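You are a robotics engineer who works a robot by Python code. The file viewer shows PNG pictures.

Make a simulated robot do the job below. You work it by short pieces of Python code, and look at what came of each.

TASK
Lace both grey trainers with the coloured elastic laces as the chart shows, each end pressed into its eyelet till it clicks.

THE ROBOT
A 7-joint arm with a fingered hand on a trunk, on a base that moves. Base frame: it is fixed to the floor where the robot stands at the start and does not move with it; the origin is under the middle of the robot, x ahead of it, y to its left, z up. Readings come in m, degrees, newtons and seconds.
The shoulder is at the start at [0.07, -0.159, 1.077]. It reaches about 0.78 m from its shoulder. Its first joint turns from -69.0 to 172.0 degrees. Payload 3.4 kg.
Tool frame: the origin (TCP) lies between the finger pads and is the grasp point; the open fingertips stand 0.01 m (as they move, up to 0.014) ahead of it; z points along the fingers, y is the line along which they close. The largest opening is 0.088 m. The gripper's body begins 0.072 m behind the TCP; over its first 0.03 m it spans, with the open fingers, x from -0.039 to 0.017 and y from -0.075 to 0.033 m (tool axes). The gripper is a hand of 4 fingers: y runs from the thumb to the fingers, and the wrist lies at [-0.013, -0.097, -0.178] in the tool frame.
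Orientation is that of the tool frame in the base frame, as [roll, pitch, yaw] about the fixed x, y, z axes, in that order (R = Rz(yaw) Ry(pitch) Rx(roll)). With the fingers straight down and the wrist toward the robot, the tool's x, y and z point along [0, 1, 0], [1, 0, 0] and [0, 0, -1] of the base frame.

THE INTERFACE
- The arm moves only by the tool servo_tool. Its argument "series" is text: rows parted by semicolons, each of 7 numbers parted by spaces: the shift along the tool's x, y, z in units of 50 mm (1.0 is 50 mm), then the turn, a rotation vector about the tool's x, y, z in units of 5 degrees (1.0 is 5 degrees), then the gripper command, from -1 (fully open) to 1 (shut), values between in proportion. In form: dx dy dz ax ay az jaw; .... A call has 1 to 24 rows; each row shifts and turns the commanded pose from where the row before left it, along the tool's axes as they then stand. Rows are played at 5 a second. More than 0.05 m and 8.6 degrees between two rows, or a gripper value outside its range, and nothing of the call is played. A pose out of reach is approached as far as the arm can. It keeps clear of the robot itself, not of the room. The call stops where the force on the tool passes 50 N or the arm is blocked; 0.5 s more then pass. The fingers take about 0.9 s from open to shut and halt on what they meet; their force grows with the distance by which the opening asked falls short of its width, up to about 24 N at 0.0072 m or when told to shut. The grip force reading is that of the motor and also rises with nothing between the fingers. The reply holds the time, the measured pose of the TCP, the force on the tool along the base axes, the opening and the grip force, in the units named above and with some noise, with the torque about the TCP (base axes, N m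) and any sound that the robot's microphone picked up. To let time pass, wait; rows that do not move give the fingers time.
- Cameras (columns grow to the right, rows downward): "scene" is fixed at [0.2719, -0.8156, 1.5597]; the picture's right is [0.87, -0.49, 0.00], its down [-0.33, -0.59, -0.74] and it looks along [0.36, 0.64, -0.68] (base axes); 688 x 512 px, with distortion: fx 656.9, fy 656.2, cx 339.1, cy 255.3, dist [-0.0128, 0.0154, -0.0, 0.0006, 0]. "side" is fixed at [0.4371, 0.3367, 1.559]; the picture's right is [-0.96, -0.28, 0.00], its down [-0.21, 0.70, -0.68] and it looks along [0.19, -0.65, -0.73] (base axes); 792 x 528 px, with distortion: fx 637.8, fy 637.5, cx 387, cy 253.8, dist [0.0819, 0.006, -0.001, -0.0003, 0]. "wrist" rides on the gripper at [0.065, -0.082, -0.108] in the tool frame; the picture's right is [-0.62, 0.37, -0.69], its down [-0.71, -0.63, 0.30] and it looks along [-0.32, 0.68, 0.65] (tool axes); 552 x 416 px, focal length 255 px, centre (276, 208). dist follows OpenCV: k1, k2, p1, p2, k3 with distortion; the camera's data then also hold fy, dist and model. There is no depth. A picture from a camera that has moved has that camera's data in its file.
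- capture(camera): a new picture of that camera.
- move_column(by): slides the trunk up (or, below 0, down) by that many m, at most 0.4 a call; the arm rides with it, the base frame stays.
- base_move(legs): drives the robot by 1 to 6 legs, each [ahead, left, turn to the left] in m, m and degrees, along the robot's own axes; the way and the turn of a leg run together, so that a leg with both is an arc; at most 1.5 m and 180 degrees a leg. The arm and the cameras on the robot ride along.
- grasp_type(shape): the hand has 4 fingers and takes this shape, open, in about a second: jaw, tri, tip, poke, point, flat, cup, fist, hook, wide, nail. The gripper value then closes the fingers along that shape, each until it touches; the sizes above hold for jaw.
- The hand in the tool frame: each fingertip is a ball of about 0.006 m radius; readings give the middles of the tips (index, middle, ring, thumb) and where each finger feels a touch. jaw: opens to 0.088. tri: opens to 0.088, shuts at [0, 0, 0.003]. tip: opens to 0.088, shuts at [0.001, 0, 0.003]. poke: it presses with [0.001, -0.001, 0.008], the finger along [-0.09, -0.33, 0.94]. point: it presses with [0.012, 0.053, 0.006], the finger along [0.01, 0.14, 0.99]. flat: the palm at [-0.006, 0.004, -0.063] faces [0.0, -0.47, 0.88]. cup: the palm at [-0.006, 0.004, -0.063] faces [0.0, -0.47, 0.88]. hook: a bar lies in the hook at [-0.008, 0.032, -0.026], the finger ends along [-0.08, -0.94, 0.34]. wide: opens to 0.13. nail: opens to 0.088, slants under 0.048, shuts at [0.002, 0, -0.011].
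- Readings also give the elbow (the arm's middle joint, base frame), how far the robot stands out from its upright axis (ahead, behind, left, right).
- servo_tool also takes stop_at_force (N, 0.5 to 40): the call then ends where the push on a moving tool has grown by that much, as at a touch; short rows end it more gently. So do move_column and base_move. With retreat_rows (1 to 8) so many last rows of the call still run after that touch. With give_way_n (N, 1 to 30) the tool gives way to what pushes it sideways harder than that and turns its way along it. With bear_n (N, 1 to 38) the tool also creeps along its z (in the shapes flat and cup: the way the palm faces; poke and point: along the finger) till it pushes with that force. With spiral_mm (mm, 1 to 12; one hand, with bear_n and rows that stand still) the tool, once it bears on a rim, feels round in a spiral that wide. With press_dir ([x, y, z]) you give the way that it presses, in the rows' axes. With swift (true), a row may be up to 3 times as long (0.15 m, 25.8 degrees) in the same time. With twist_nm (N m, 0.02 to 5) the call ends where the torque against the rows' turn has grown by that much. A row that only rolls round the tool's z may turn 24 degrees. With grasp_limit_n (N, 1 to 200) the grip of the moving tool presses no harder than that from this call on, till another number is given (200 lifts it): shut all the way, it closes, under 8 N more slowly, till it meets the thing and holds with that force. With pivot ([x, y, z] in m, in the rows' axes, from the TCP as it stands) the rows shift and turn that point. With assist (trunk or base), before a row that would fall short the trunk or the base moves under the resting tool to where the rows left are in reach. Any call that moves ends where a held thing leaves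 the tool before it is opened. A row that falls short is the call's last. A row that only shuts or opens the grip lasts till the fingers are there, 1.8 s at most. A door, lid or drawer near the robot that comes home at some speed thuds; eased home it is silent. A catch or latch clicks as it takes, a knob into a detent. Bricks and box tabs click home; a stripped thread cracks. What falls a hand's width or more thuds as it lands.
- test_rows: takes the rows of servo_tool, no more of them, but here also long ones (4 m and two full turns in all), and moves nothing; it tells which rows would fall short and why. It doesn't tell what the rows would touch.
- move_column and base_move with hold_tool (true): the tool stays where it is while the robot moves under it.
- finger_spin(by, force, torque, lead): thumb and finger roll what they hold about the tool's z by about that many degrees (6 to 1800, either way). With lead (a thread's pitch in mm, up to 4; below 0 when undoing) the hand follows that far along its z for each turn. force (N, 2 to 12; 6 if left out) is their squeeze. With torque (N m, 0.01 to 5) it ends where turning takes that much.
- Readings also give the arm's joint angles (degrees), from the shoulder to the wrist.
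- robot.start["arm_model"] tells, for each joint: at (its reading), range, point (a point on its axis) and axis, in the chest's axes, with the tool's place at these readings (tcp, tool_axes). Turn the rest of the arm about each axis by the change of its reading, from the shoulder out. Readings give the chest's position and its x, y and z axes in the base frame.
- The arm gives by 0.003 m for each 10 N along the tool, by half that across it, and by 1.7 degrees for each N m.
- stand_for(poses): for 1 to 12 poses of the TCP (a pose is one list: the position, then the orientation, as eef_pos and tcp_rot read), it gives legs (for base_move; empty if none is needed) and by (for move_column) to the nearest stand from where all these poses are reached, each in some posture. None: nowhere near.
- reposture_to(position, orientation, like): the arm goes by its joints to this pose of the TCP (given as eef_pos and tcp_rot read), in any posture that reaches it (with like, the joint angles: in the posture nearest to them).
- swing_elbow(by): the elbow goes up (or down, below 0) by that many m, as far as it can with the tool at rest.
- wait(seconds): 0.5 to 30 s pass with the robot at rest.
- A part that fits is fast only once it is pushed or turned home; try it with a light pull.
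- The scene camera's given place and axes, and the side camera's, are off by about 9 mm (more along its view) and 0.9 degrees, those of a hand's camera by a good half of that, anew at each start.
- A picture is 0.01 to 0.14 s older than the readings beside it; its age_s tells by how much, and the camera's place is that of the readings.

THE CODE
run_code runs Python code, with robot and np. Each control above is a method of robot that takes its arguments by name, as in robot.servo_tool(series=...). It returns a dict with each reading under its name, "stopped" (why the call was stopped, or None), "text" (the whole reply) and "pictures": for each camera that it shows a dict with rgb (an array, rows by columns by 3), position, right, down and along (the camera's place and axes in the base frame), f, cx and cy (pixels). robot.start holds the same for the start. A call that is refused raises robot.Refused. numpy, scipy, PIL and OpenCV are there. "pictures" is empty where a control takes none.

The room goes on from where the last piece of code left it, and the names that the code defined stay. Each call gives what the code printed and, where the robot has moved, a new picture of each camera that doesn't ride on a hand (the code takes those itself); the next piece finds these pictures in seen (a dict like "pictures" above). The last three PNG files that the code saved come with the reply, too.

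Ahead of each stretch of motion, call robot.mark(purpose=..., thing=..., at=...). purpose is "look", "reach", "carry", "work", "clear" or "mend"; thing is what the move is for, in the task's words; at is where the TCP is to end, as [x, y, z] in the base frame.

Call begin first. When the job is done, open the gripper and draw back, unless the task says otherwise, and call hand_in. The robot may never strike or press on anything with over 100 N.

Request:
begin()

```text
The code runs in /workdir/runs/start0.
clock: 0.0
eef_pos: [0.3276, -0.5196, 1.0565]
tcp_rot: [-180.0, 0.1, 90.1]
wrist_force: [-0.7, -0.2, -0.5]
wrist_torque: [-0.02, 0.0, -0.02]
finger_gap: 0.0875
finger_force: 0.0
shape: jaw
fingertips: [[0.0047, 0.0492, 0.0025], [-0.0084, 0.0504, 0.0032], [-0.0227, 0.0499, 0.0008], [0.0006, -0.0496, 0.0008]]
joint angles: [169.6, 18.1, -66.4, 93.3, 43.9, -58.4, -88.6]
elbow: [0.1278, -0.2715, 1.3283]
trunk travel left (down, up): [-0.7, 0.14]
robot x, y, heading: [0.0009, 0.0016, -0.2]
stands out: [0.391, 0.225, 0.222, 0.571]
chest position: [0.0002, -0.0007, 1.0766]
chest axes: [[1.0, 0.0, 0.0], [0.0, 1.0, 0.0017], [0.0, -0.0017, 1.0]]
at 0 s; pictures: scene, side
```

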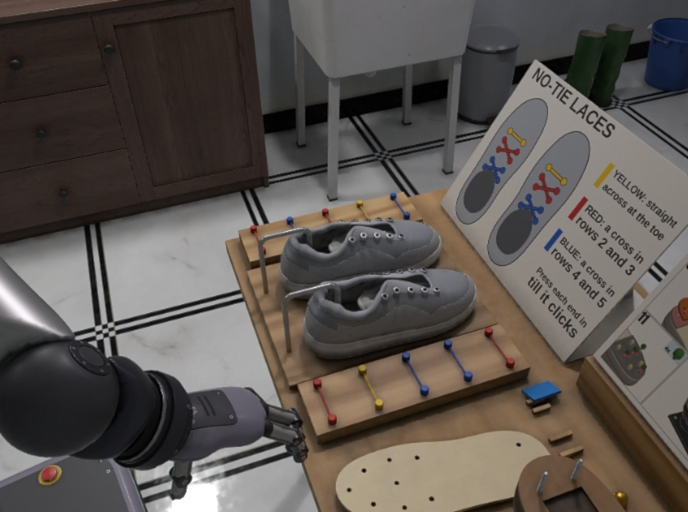

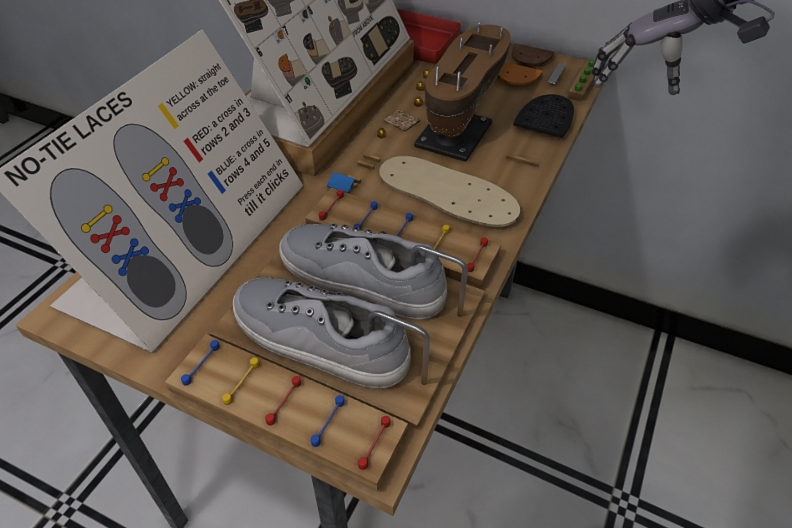

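```python
import cv2, json
from PIL import Image
S=robot.start
print(S.keys())
for k,v in S.items():
    if k not in('pictures','text'): print(k, v)
for c,p in S['pictures'].items():
    print(c,{k:v for k,v in p.items() if k!='rgb'})
def crop(img,box,s,fn):
    x0,y0,x1,y1=box
    im=cv2.resize(np.ascontiguousarray(img[y0:y1,x0:x1]),None,fx=s,fy=s,interpolation=cv2.INTER_CUBIC)
    Image.fromarray(im).save(fn)
crop(S['pictures']['scene']['rgb'],(220,170,560,450),4,'a.png')
crop(S['pictures']['side']['rgb'],(150,170,520,500),4,'b.png')
crop(S['pictures']['side']['rgb'],(0,30,310,360),4,'c.png')
```

```text
dict_keys(['stopped', 'text', 'clock', 'eef_pos', 'tcp_rot', 'wrist_force', 'wrist_torque', 'finger_gap', 'finger_force', 'shape', 'fingertips', 'joint angles', 'elbow', 'trunk travel left (down, up)', 'robot x, y, heading', 'stands out', 'chest position', 'chest axes', 'pictures', 'arm_model'])
stopped None
clock 0.0
eef_pos [0.3276, -0.5196, 1.0565]
tcp_rot [-180.0, 0.1, 90.1]
wrist_force [-0.7, -0.2, -0.5]
wrist_torque [-0.02, 0.0, -0.02]
finger_gap 0.0875
finger_force 0.0
shape jaw
fingertips [[0.0047, 0.0492, 0.0025], [-0.0084, 0.0504, 0.0032], [-0.0227, 0.0499, 0.0008], [0.0006, -0.0496, 0.0008]]
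joint angles [169.6, 18.1, -66.4, 93.3, 43.9, -58.4, -88.6]
elbow [0.1278, -0.2715, 1.3283]
trunk travel left (down, up) [-0.7, 0.14]
robot x, y, heading [0.0009, 0.0016, -0.2]
stands out [0.391, 0.225, 0.222, 0.571]
chest position [0.0002, -0.0007, 1.0766]
chest axes [[1.0, 0.0, 0.0], [0.0, 1.0, 0.0017], [0.0, -0.0017, 1.0]]
arm_model {'at': [169.64, 18.1, -66.41, 93.29, 43.85, -58.41, -88.6], 'range': [[-66.0, 170.0], [-23.0, 147.0], [-147.0, 147.0], [2.0, 144.0], [-164.0, 164.0], [-115.0, 115.0], [-172.0, 172.0]], 'point': [[0.07, -0.0903, 0.0004], [0.07, -0.157, 0.0005], [0.0844, -0.1829, 0.079], [0.1276, -0.2683, 0.2522], [0.1641, -0.3583, 0.2406], [0.2302, -0.5277, 0.1603], [0.2633, -0.5278, 0.1164]], 'axis': [[0.0, -1.0, 0.0017], [0.9837, -0.0003, -0.1798], [0.1709, -0.309, 0.9356], [0.9238, 0.3804, -0.0432], [0.3322, -0.8525, -0.4037], [-0.7981, -0.0259, -0.602], [0.6022, -0.0018, -0.7983]], 'slides': [False, False, False, False, False, False, False], 'tcp': [0.3271, -0.5155, -0.0175], 'tool_axes': [[-0.0001, 1.0, -0.0023], [1.0, 0.0001, 0.0005], [0.0005, -0.0023, -1.0]]}
scene {'position': array([ 0.2719, -0.8156,  1.5597]), 'right': array([ 0.8721, -0.4894,  0.    ]), 'down': array([-0.331 , -0.5898, -0.7366]), 'along': array([ 0.3605,  0.6424, -0.6763]), 'f': 656.9, 'cx': 339.1, 'cy': 255.3, 'fy': 656.2, 'dist': array([-0.0128,  0.0154, -0.    ,  0.0006,  0.    ]), 'model': 'radial', 'age_s': 0.078}
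wrist {'position': array([ 0.2445, -0.4554,  1.167 ]), 'right': array([ 0.3676, -0.6185,  0.6944]), 'down': array([-0.6291, -0.7154, -0.3041]), 'along': array([ 0.6849, -0.3251, -0.6521]), 'f': 255.0, 'cx': 276.0, 'cy': 208.0, 'age_s': 0.104}
side {'position': array([0.4371, 0.3367, 1.559 ]), 'right': array([-0.9591, -0.2832,  0.    ]), 'down': array([-0.207 ,  0.7011, -0.6824]), 'along': array([ 0.1932, -0.6544, -0.731 ]), 'f': 637.8, 'cx': 387.0, 'cy': 253.8, 'fy': 637.5, 'dist': array([ 0.0819,  0.006 , -0.001 , -0.0003,  0.    ]), 'model': 'radial', 'age_s': 0.095}
at 0 s; pictures: a.png, b.png, c.png
```

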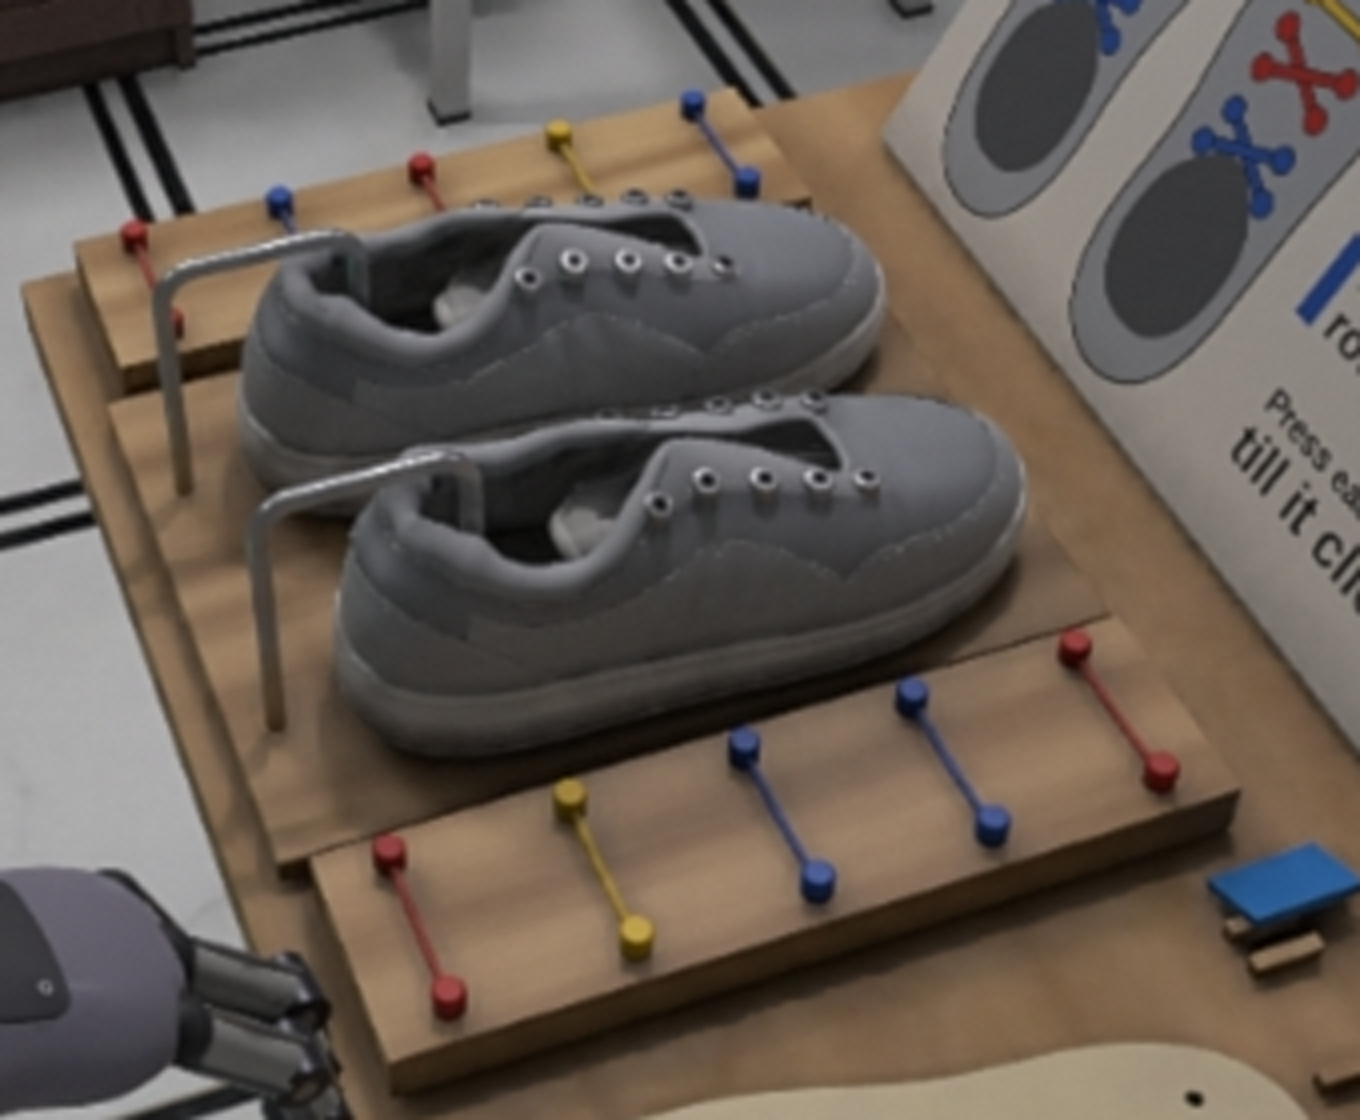

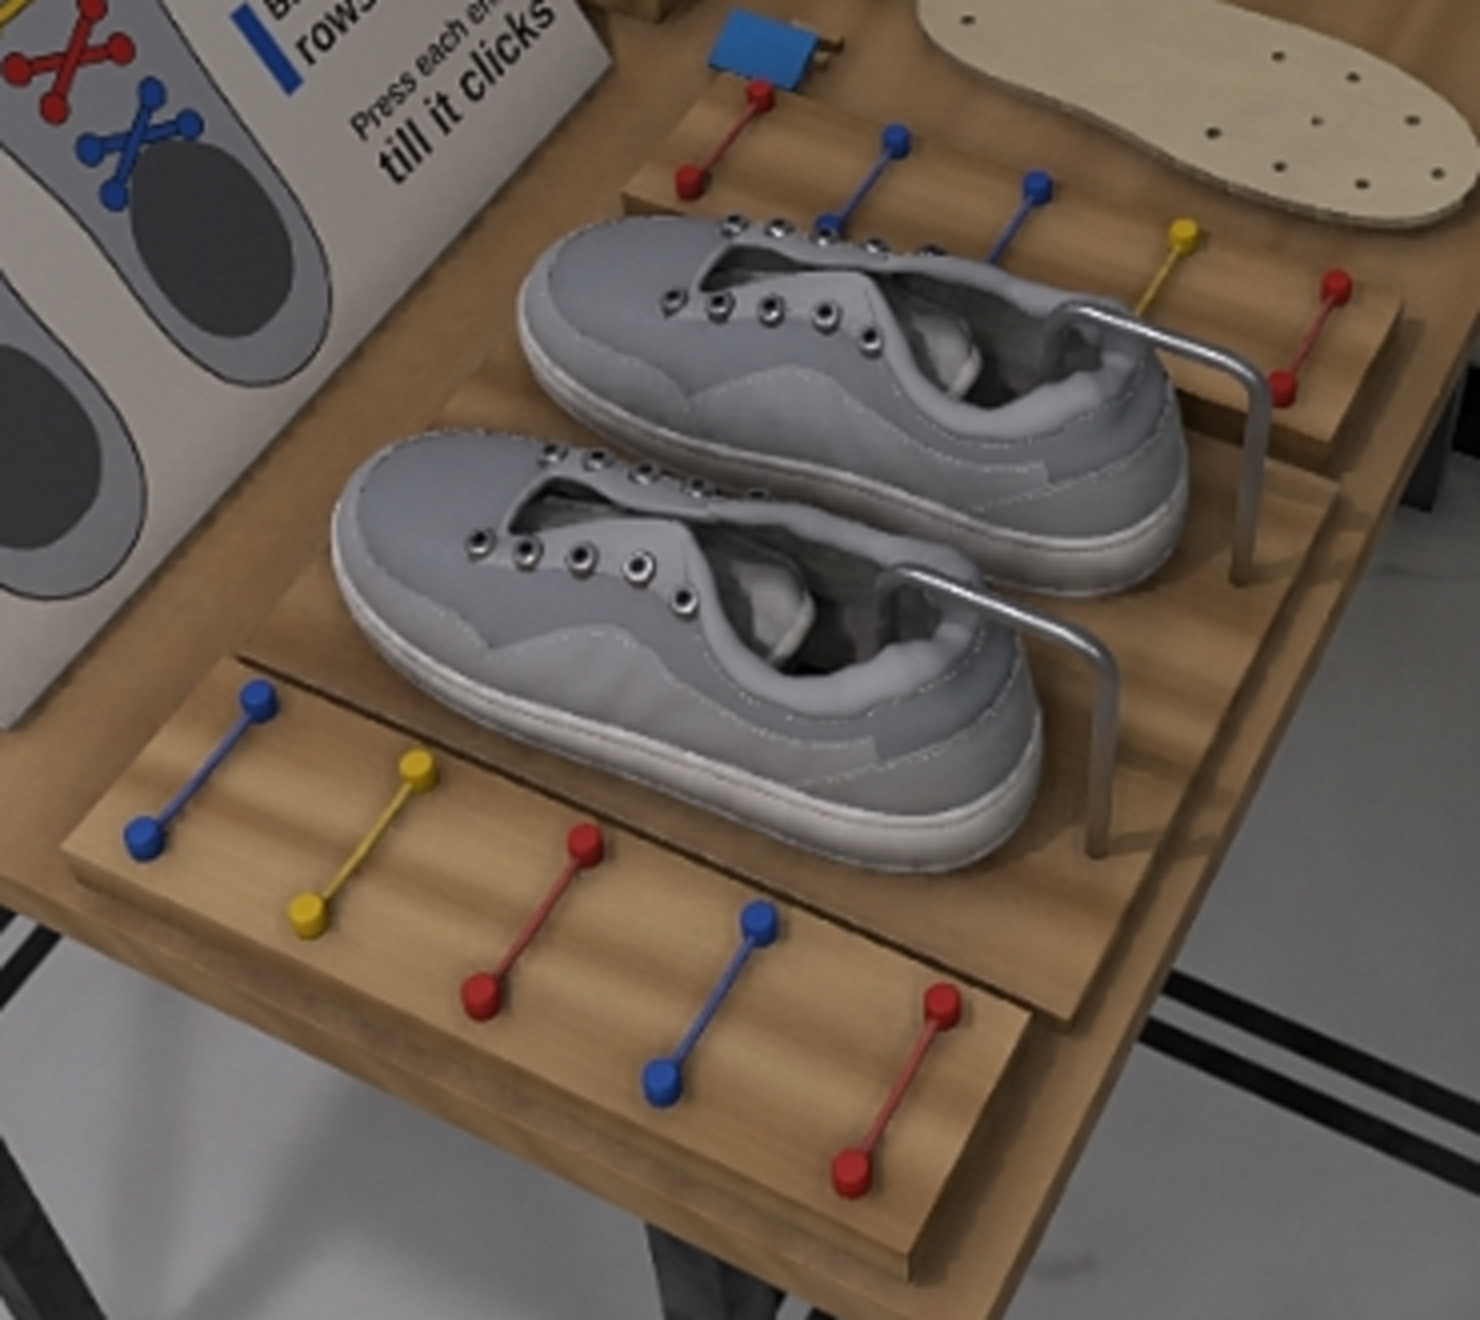

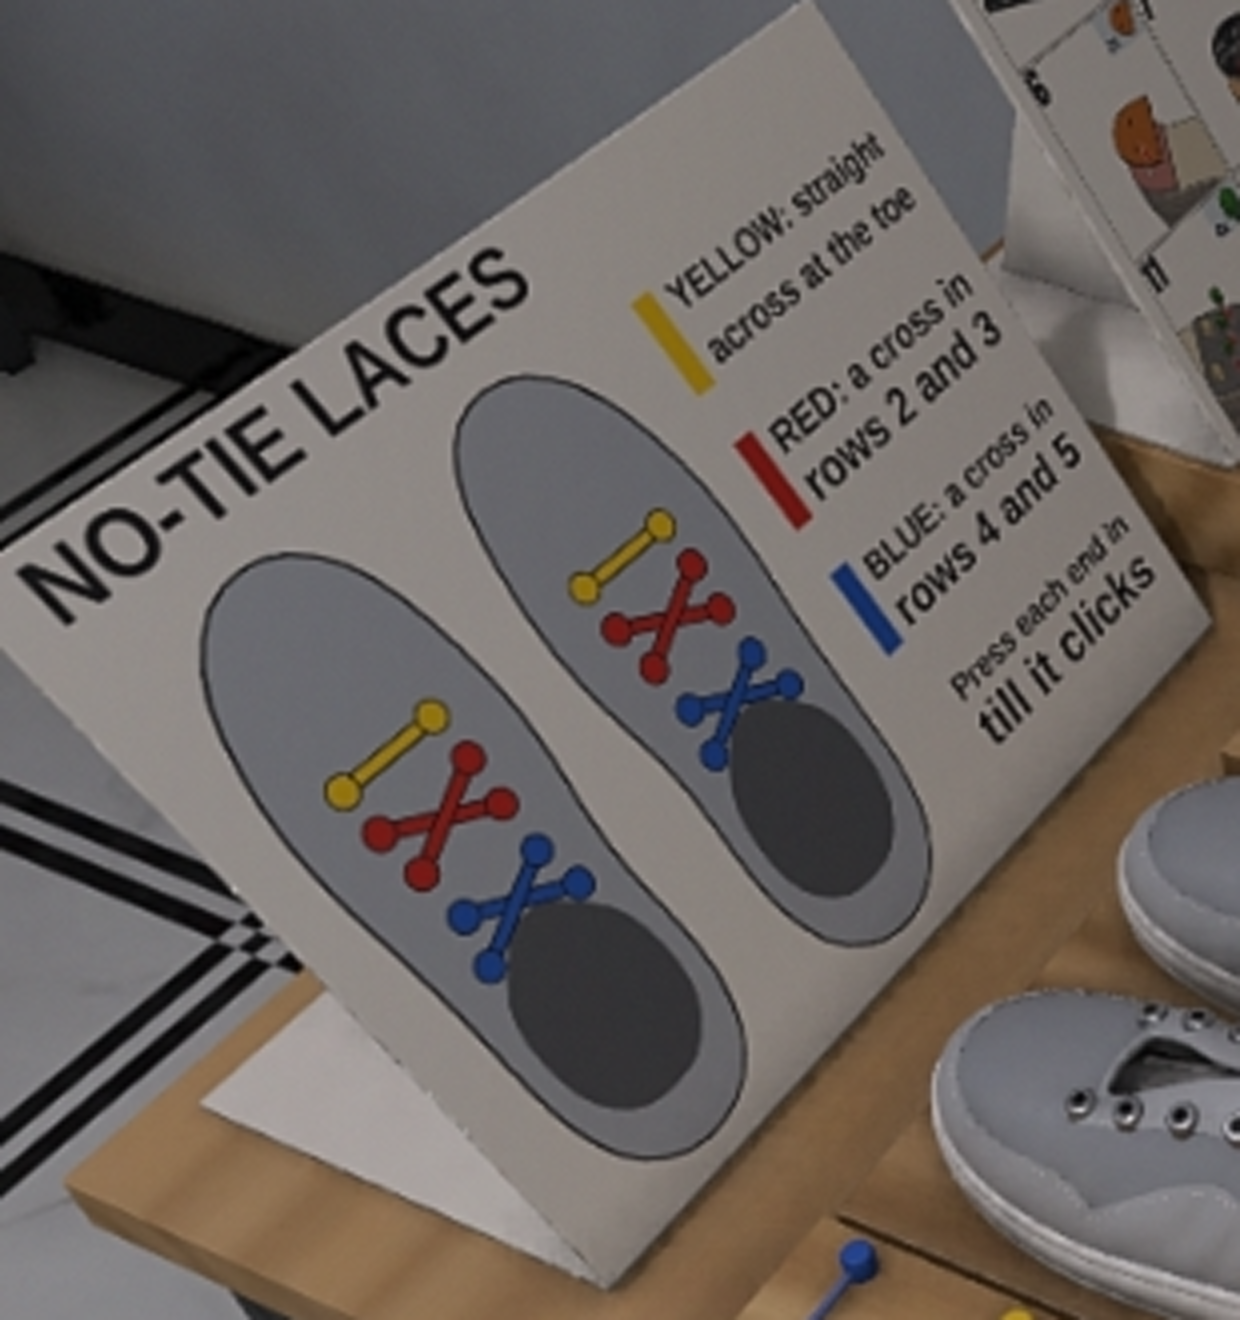

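```python
def avg(cam,n=8):
    ps=[robot.capture(camera=cam)['pictures'][cam] for i in range(n)]
    p=dict(ps[-1]); p['rgb']=np.mean([q['rgb'].astype(float) for q in ps],0)
    return p
A={c:avg(c) for c in ('scene','side','wrist')}
def crop(img,box,s,fn,gain=1.0,grid=False):
    x0,y0,x1,y1=box
    im=cv2.resize(np.ascontiguousarray(img[y0:y1,x0:x1]).astype(np.float32),None,fx=s,fy=s,interpolation=cv2.INTER_CUBIC)
    im=np.clip(im*gain,0,255).astype(np.uint8)
    if fn: Image.fromarray(im).save(fn)
    return im
crop(A['wrist']['rgb'],(0,0,552,416),2,'a.png')
crop(A['side']['rgb'],(165,325,325,455),9,'b.png',1.4)
crop(A['scene']['rgb'],(295,315,455,435),9,'c.png',1.4)
r=robot.capture(camera='wrist'); print(r['text'])
```

```text
taken
at 0 s; pictures: a.png, b.png, c.png
```

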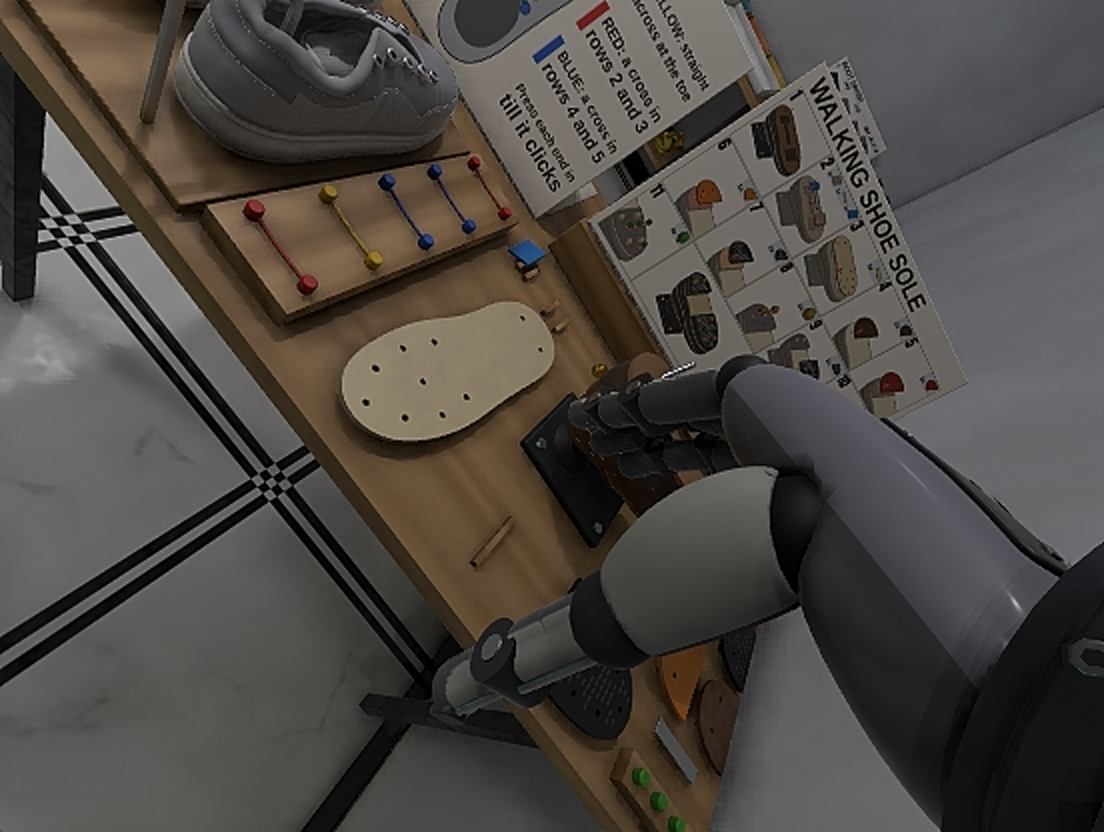

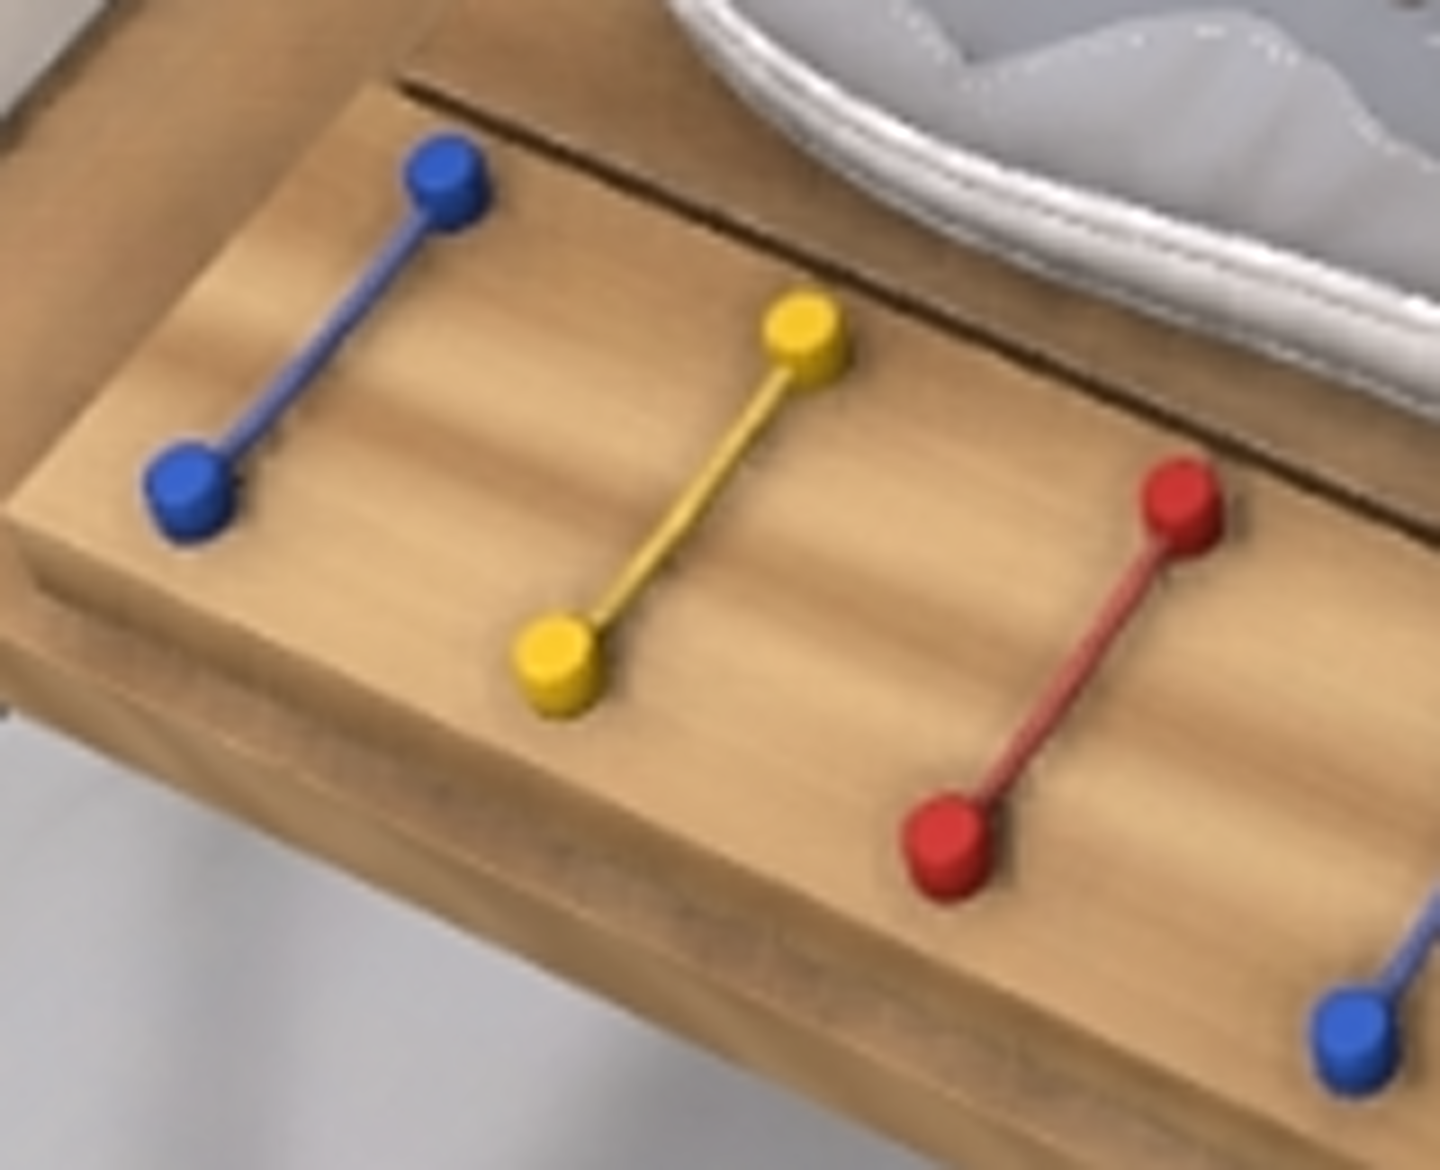

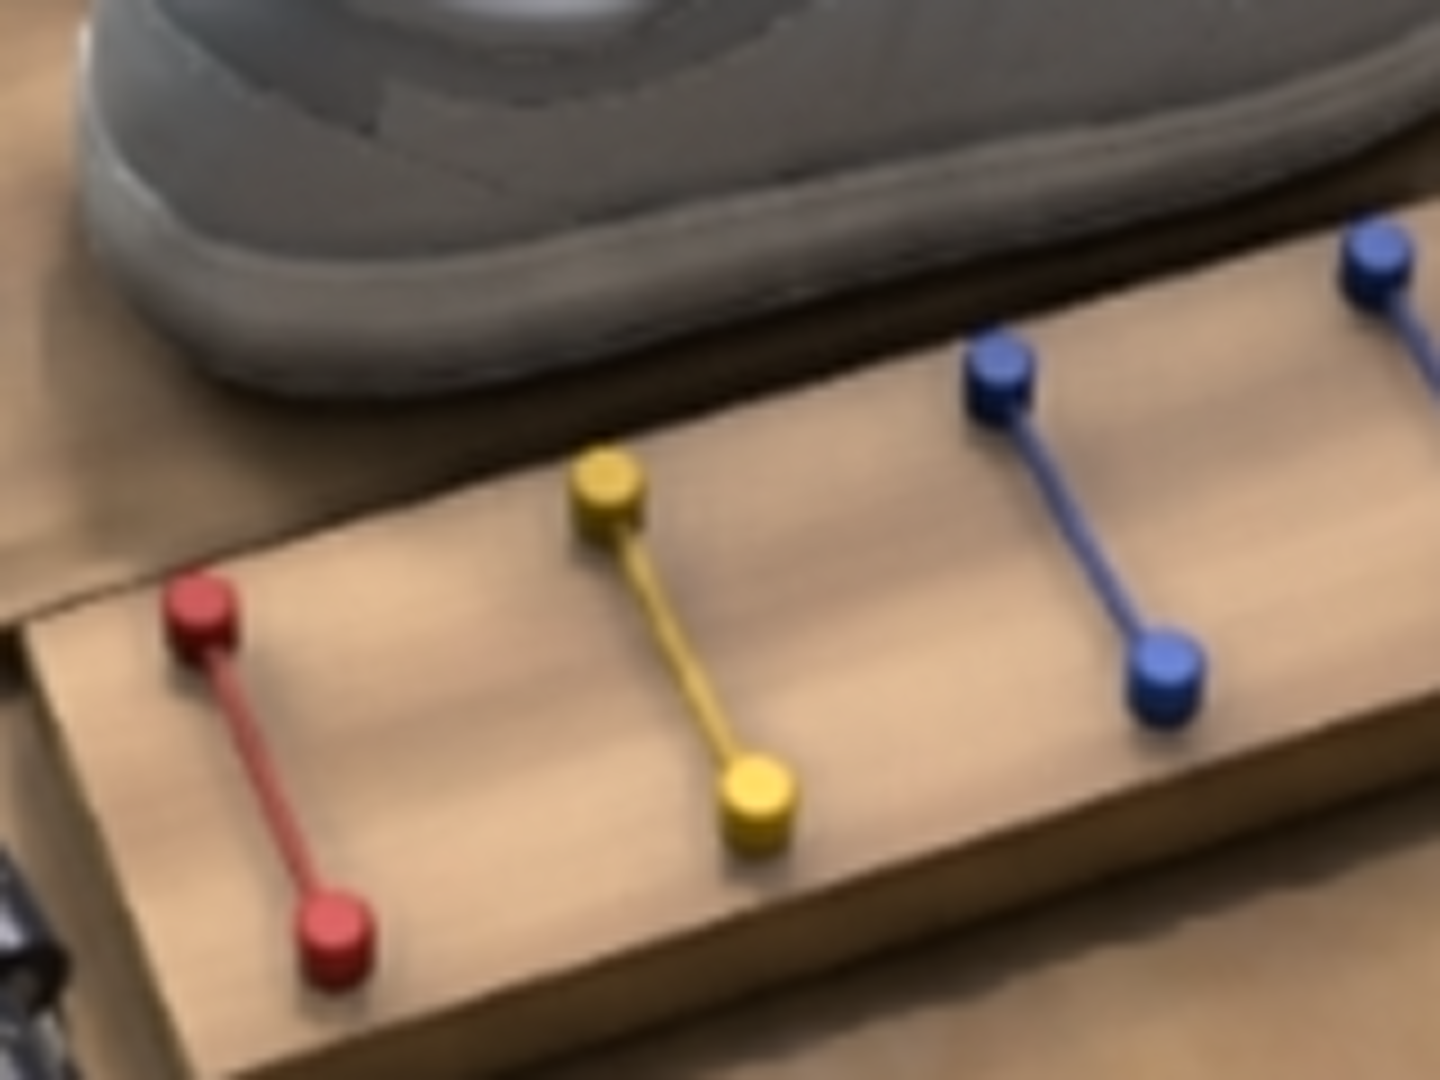

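```python
crop(A['side']['rgb'],(255,210,395,335),11,'a.png',1.6)
crop(A['scene']['rgb'],(330,205,460,310),11,'b.png',1.5)
crop(A['wrist']['rgb'],(90,0,280,160),8,'c.png',1.8)
```

```text
at 0 s; pictures: a.png, b.png, c.png
```

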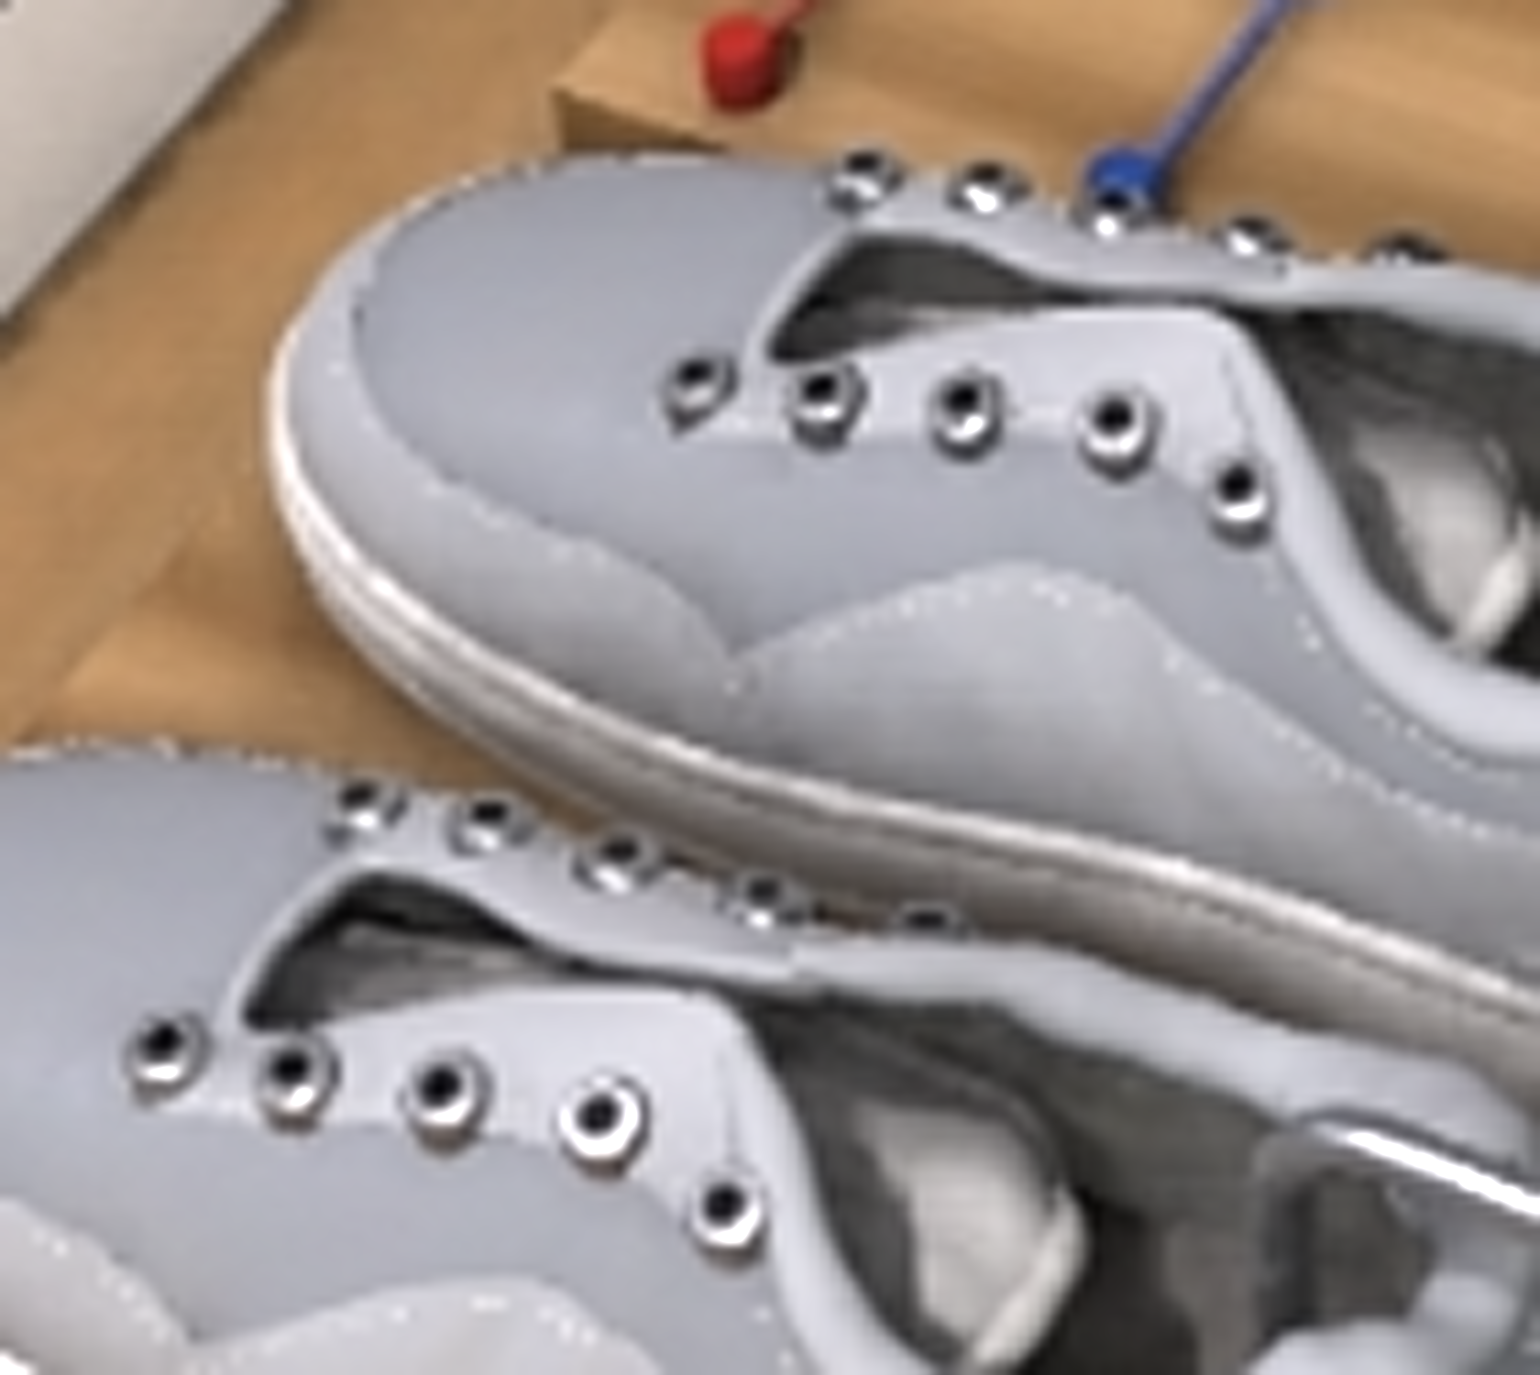

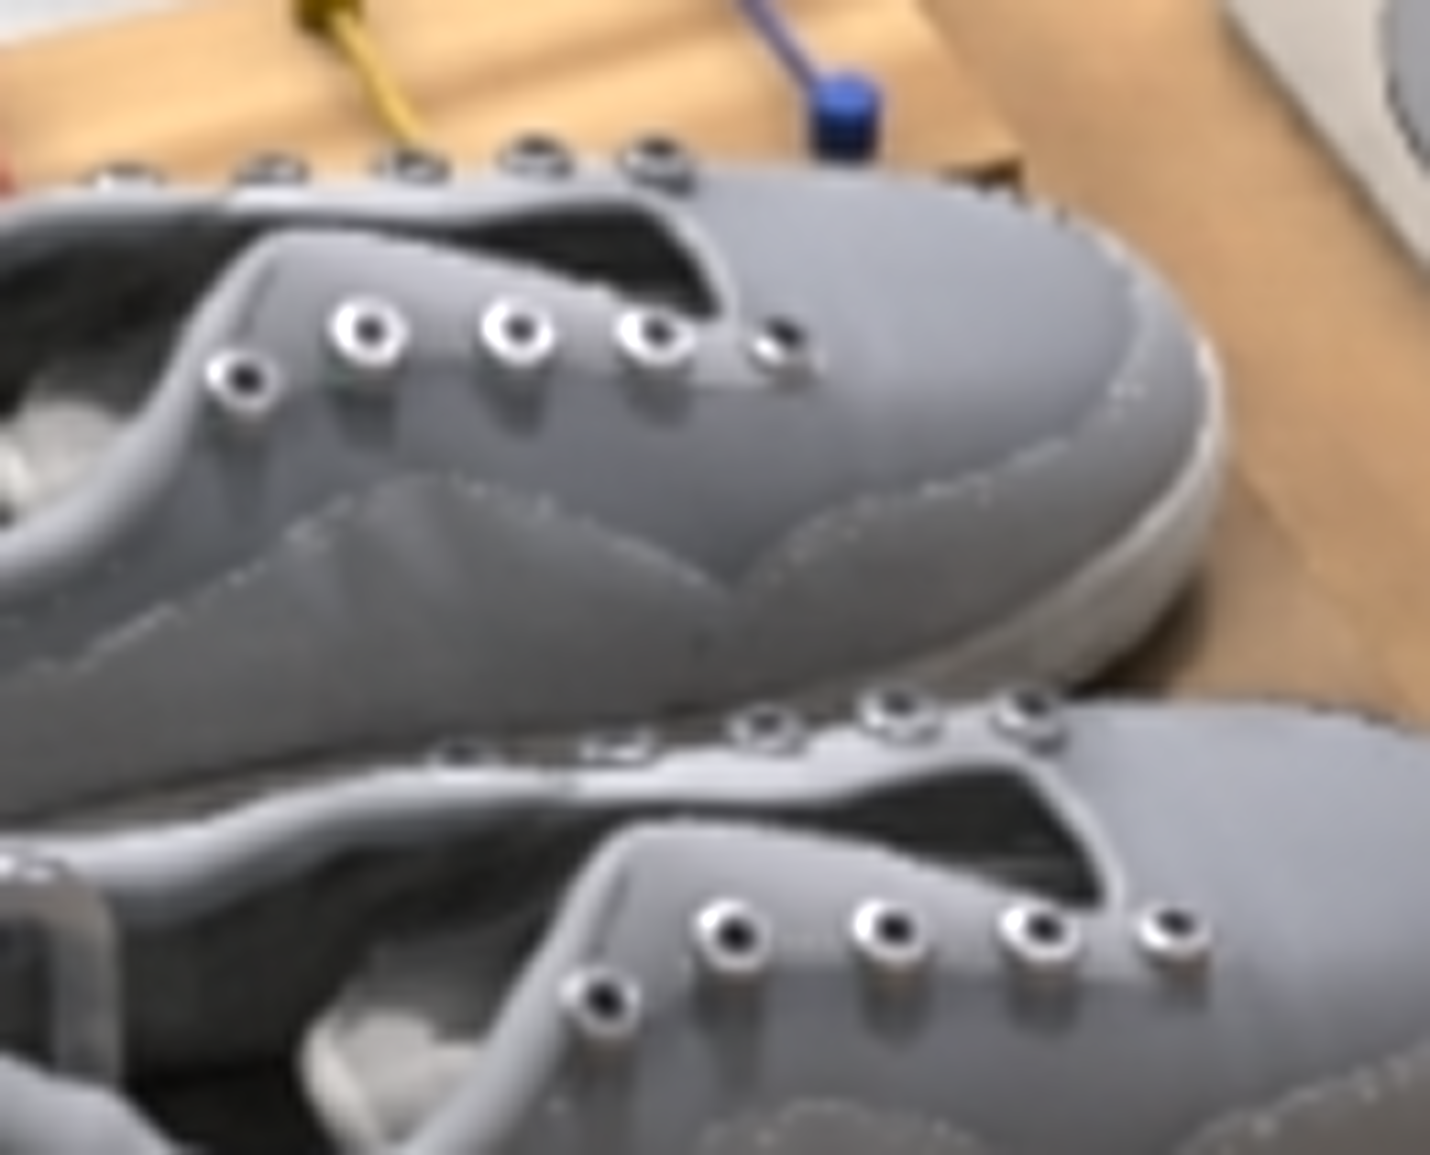

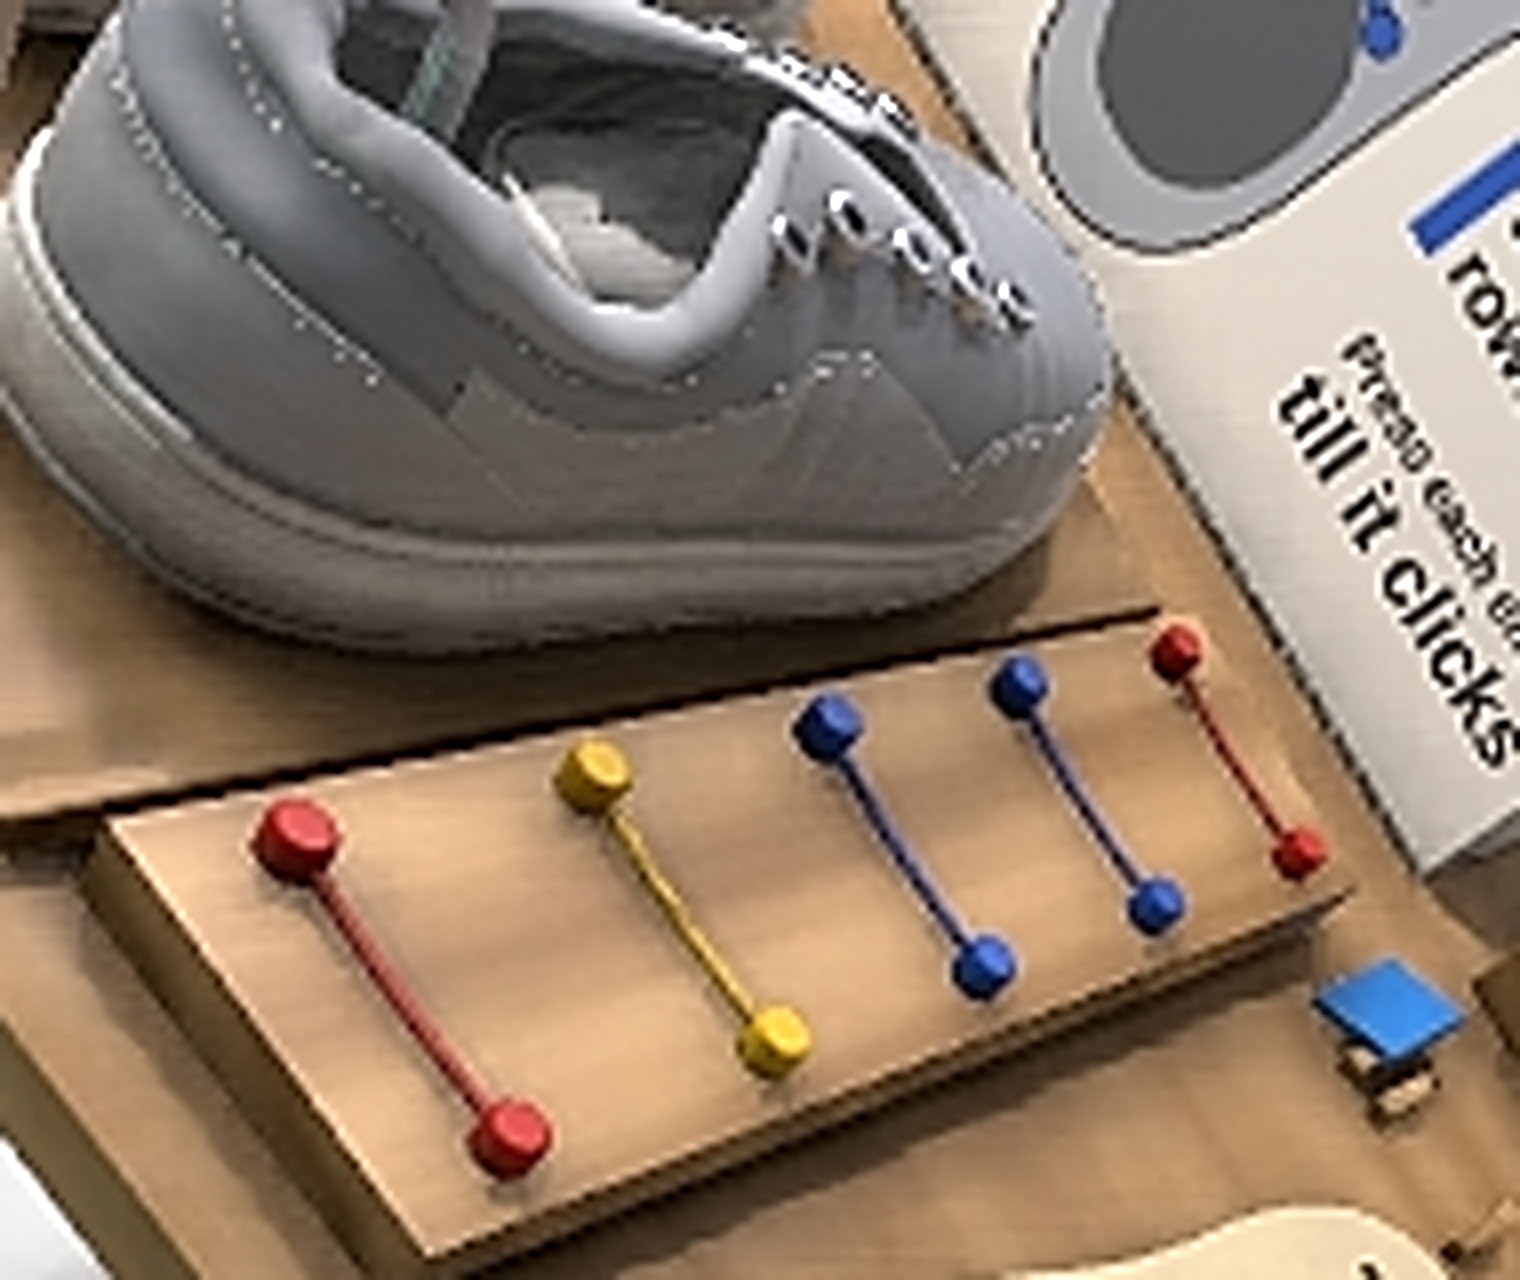

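```python
from scipy.spatial.transform import Rotation as Rot
from scipy.optimize import least_squares
np.set_printoptions(precision=4,suppress=True,linewidth=160)
def camR(p): 
    M=np.array([p['right'],p['down'],p['along']]).T
    u,s,vt=np.linalg.svd(M); return u@vt
def proj_(pos,R,p,X):
    X=np.atleast_2d(X); c=(X-pos)@R
    x=c[:,0]/c[:,2]; y=c[:,1]/c[:,2]
    if 'dist' in p:
        k1,k2,p1,p2,k3=p['dist']; r2=x*x+y*y; g=1+k1*r2+k2*r2*r2+k3*r2**3
        x,y=x*g+2*p1*x*y+p2*(r2+2*x*x), y*g+p1*(r2+2*y*y)+2*p2*x*y
    return np.stack([p['f']*x+p['cx'],p.get('fy',p['f'])*y+p['cy']],1)
def proj(p,X): return proj_(np.array(p['position']),camR(p),p,X)
def ray(p,uv):
    K=np.array([[p['f'],0,p['cx']],[0,p.get('fy',p['f']),p['cy']],[0,0,1]])
    n=cv2.undistortPoints(np.array([[uv]],float),K,np.array(p.get('dist',np.zeros(5)),float))[0,0]
    d=camR(p)@np.array([n[0],n[1],1]); return np.array(p['position']),d/np.linalg.norm(d)
def tri(obs):
    M=np.zeros((3,3));b=np.zeros(3)
    for p,uv in obs:
        o,d=ray(p,uv); P=np.eye(3)-np.outer(d,d); M+=P;b+=P@o
    X=np.linalg.solve(M,b); return X,[float(np.linalg.norm(proj(p,X)[0]-uv)) for p,uv in obs]
def px(box,s,X,Y): return np.array([box[0]+(X+.5)/s,box[1]+(Y+.5)/s])
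OB={'side':{},'scene':{},'w0':{}}
sd={'Rr':[(864,172),(987,178),(1112,203),(1252,230),(1405,248)],'Rl':[(698,378),(824,390),(964,399),(1114,417),(1236,486)],
'Lr':[(362,802),(489,815),(618,850),(763,893),(926,921)],'Ll':[(163,1043),(293,1069),(441,1089),(600,1115),(724,1206)]}
sc={'Ll':[(125,182),(272,170),(412,162),(536,153),(657,155)][::-1],'Lr':[(246,378),(370,331),(520,328),(657,332),(784,336)][::-1],
'Rl':[(463,755),(618,745),(767,725),(900,708),(1028,710)][::-1],'Rr':[(604,1000),(735,934),(893,928),(1044,928),(1177,924)][::-1]}
for k in sd:
    for i in range(5):
        OB['side'][k+str(i+1)]=px((255,210),11,*sd[k][i]); OB['scene'][k+str(i+1)]=px((330,205),11,*sc[k][i])
for i,q in enumerate([(1014,300),(972,275),(917,247),(850,213),(795,238)]): OB['w0']['Rr%d'%(i+1)]=px((90,0),8,*q)
# heads: board R (a..e from robot outward), l/r
for n,q in zip('abcde',[((297,841),(511,1137)),((593,776),(774,1043)),((828,728),(984,967)),((1019,686),(1156,905)),((1176,651),(1299,853))]):
    OB['w0']['hR'+n+'l']=px((90,0),8,*q[0]);OB['w0']['hR'+n+'r']=px((90,0),8,*q[1])
for n,q in zip('abcde',[((389,853),(449,998)),((569,799),(636,936)),((744,747),(817,881)),((911,697),(991,826)),((1075,648),(1160,773))]):
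    OB['scene']['hR'+n+'l']=px((220,170),4,*q[0]);OB['scene']['hR'+n+'r']=px((220,170),4,*q[1])
for n,q in {'hRal':(1282,387),'hRar':(1337,287),'hRbr':(1183,235),'hRcr':(1037,188),'hRdr':(896,141),'hRer':(760,96),'hRel':(689,182),
  'hLar':(942,1005),'hLal':(852,1173),'hLbr':(760,923),'hLbl':(662,1083),'hLcr':(585,845),'hLcl':(482,996),'hLdr':(417,770),'hLdl':(308,915),'hLer':(258,701),'hLel':(145,838)}.items():
    OB['side'][n]=px((150,170),4,*q)
for n,q in {'hLal':(134,237),'hLbl':(279,202),'hLcl':(421,169),'hLdl':(559,137),'hLel':(692,105),'hLer':(747,183)}.items(): OB['scene'][n]=px((220,170),4,*q)
C={'side':A['side'],'scene':A['scene'],'w0':A['wrist']}
names=sorted(set(sum([list(o) for o in OB.values()],[])))
P0={}
for n in names:
    obs=[(C[c],OB[c][n]) for c in OB if n in OB[c]]
    if len(obs)>1:
        X,e=tri(obs); P0[n]=X; print(n,X,np.round(e,1))
```

```text
Ll1 [ 0.7444 -0.1365  0.881 ] [2.3 1.9]
Ll2 [ 0.7251 -0.1331  0.8868] [2.3 1.9]
Ll3 [ 0.7047 -0.1315  0.8922] [2.3 1.9]
Ll4 [ 0.6827 -0.129   0.8979] [2.3 1.9]
Ll5 [ 0.6636 -0.1205  0.8976] [2.  1.6]
Lr1 [ 0.7372 -0.18    0.8809] [2.9 2.6]
Lr2 [ 0.7176 -0.1769  0.8879] [2.6 2.3]
Lr3 [ 0.6978 -0.1718  0.8934] [2.5 2.2]
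Lr4 [ 0.6763 -0.1666  0.8982] [2.4 2.1]
Lr5 [ 0.6556 -0.1675  0.8989] [2.5 2.2]
Rl1 [ 0.7227 -0.2617  0.8816] [2.9 2.8]
Rl2 [ 0.7033 -0.2584  0.8883] [3. 3.]
Rl3 [ 0.6827 -0.257   0.8938] [2.9 2.9]
Rl4 [ 0.6608 -0.2548  0.8989] [2.7 2.7]
Rl5 [ 0.6417 -0.2469  0.8996] [2.7 2.7]
Rr1 [ 0.7167 -0.3105  0.8819] [5.  3.9 4.7]
Rr2 [ 0.6971 -0.3072  0.8888] [4.8 3.5 4.5]
Rr3 [ 0.677  -0.3019  0.8944] [4.7 3.4 4.8]
Rr4 [ 0.6555 -0.2965  0.9001] [4.7 3.1 4.7]
Rr5 [ 0.6347 -0.2985  0.9004] [4.6 3.1 4.9]
hLal [0.5649 0.0151 0.8223] [2.6 1.8]
hLbl [0.6297 0.0045 0.8232] [2.5 1.8]
hLcl [ 0.6946 -0.0069  0.824 ] [2.5 1.8]
hLdl [ 0.7597 -0.0178  0.8244] [2.3 1.7]
hLel [ 0.8236 -0.0289  0.8256] [2.5 1.8]
hLer [ 0.8137 -0.0884  0.8256] [2.6 2. ]
hRal [ 0.5057 -0.3334  0.8269] [4.6 3.7 3.9]
hRar [ 0.4952 -0.3931  0.8264] [4.4 4.3 3.2]
hRbl [ 0.5706 -0.3483  0.8335] [2.5 2.3]
hRbr [ 0.5601 -0.4044  0.8274] [4.1 4.7 3.4]
hRcl [ 0.6344 -0.3603  0.8346] [3.  2.5]
hRcr [ 0.6247 -0.4159  0.8272] [4.4 4.7 3.4]
hRdl [ 0.6969 -0.3725  0.837 ] [3.2 2.5]
hRdr [ 0.6893 -0.4273  0.8278] [4.5 4.8 3.5]
hRel [ 0.7649 -0.3791  0.8285] [5.1 4.4 3.8]
hRer [ 0.7541 -0.4387  0.8282] [4.8 5.  3.6]
at 0 s; pictures: none, as the robot has not moved
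```

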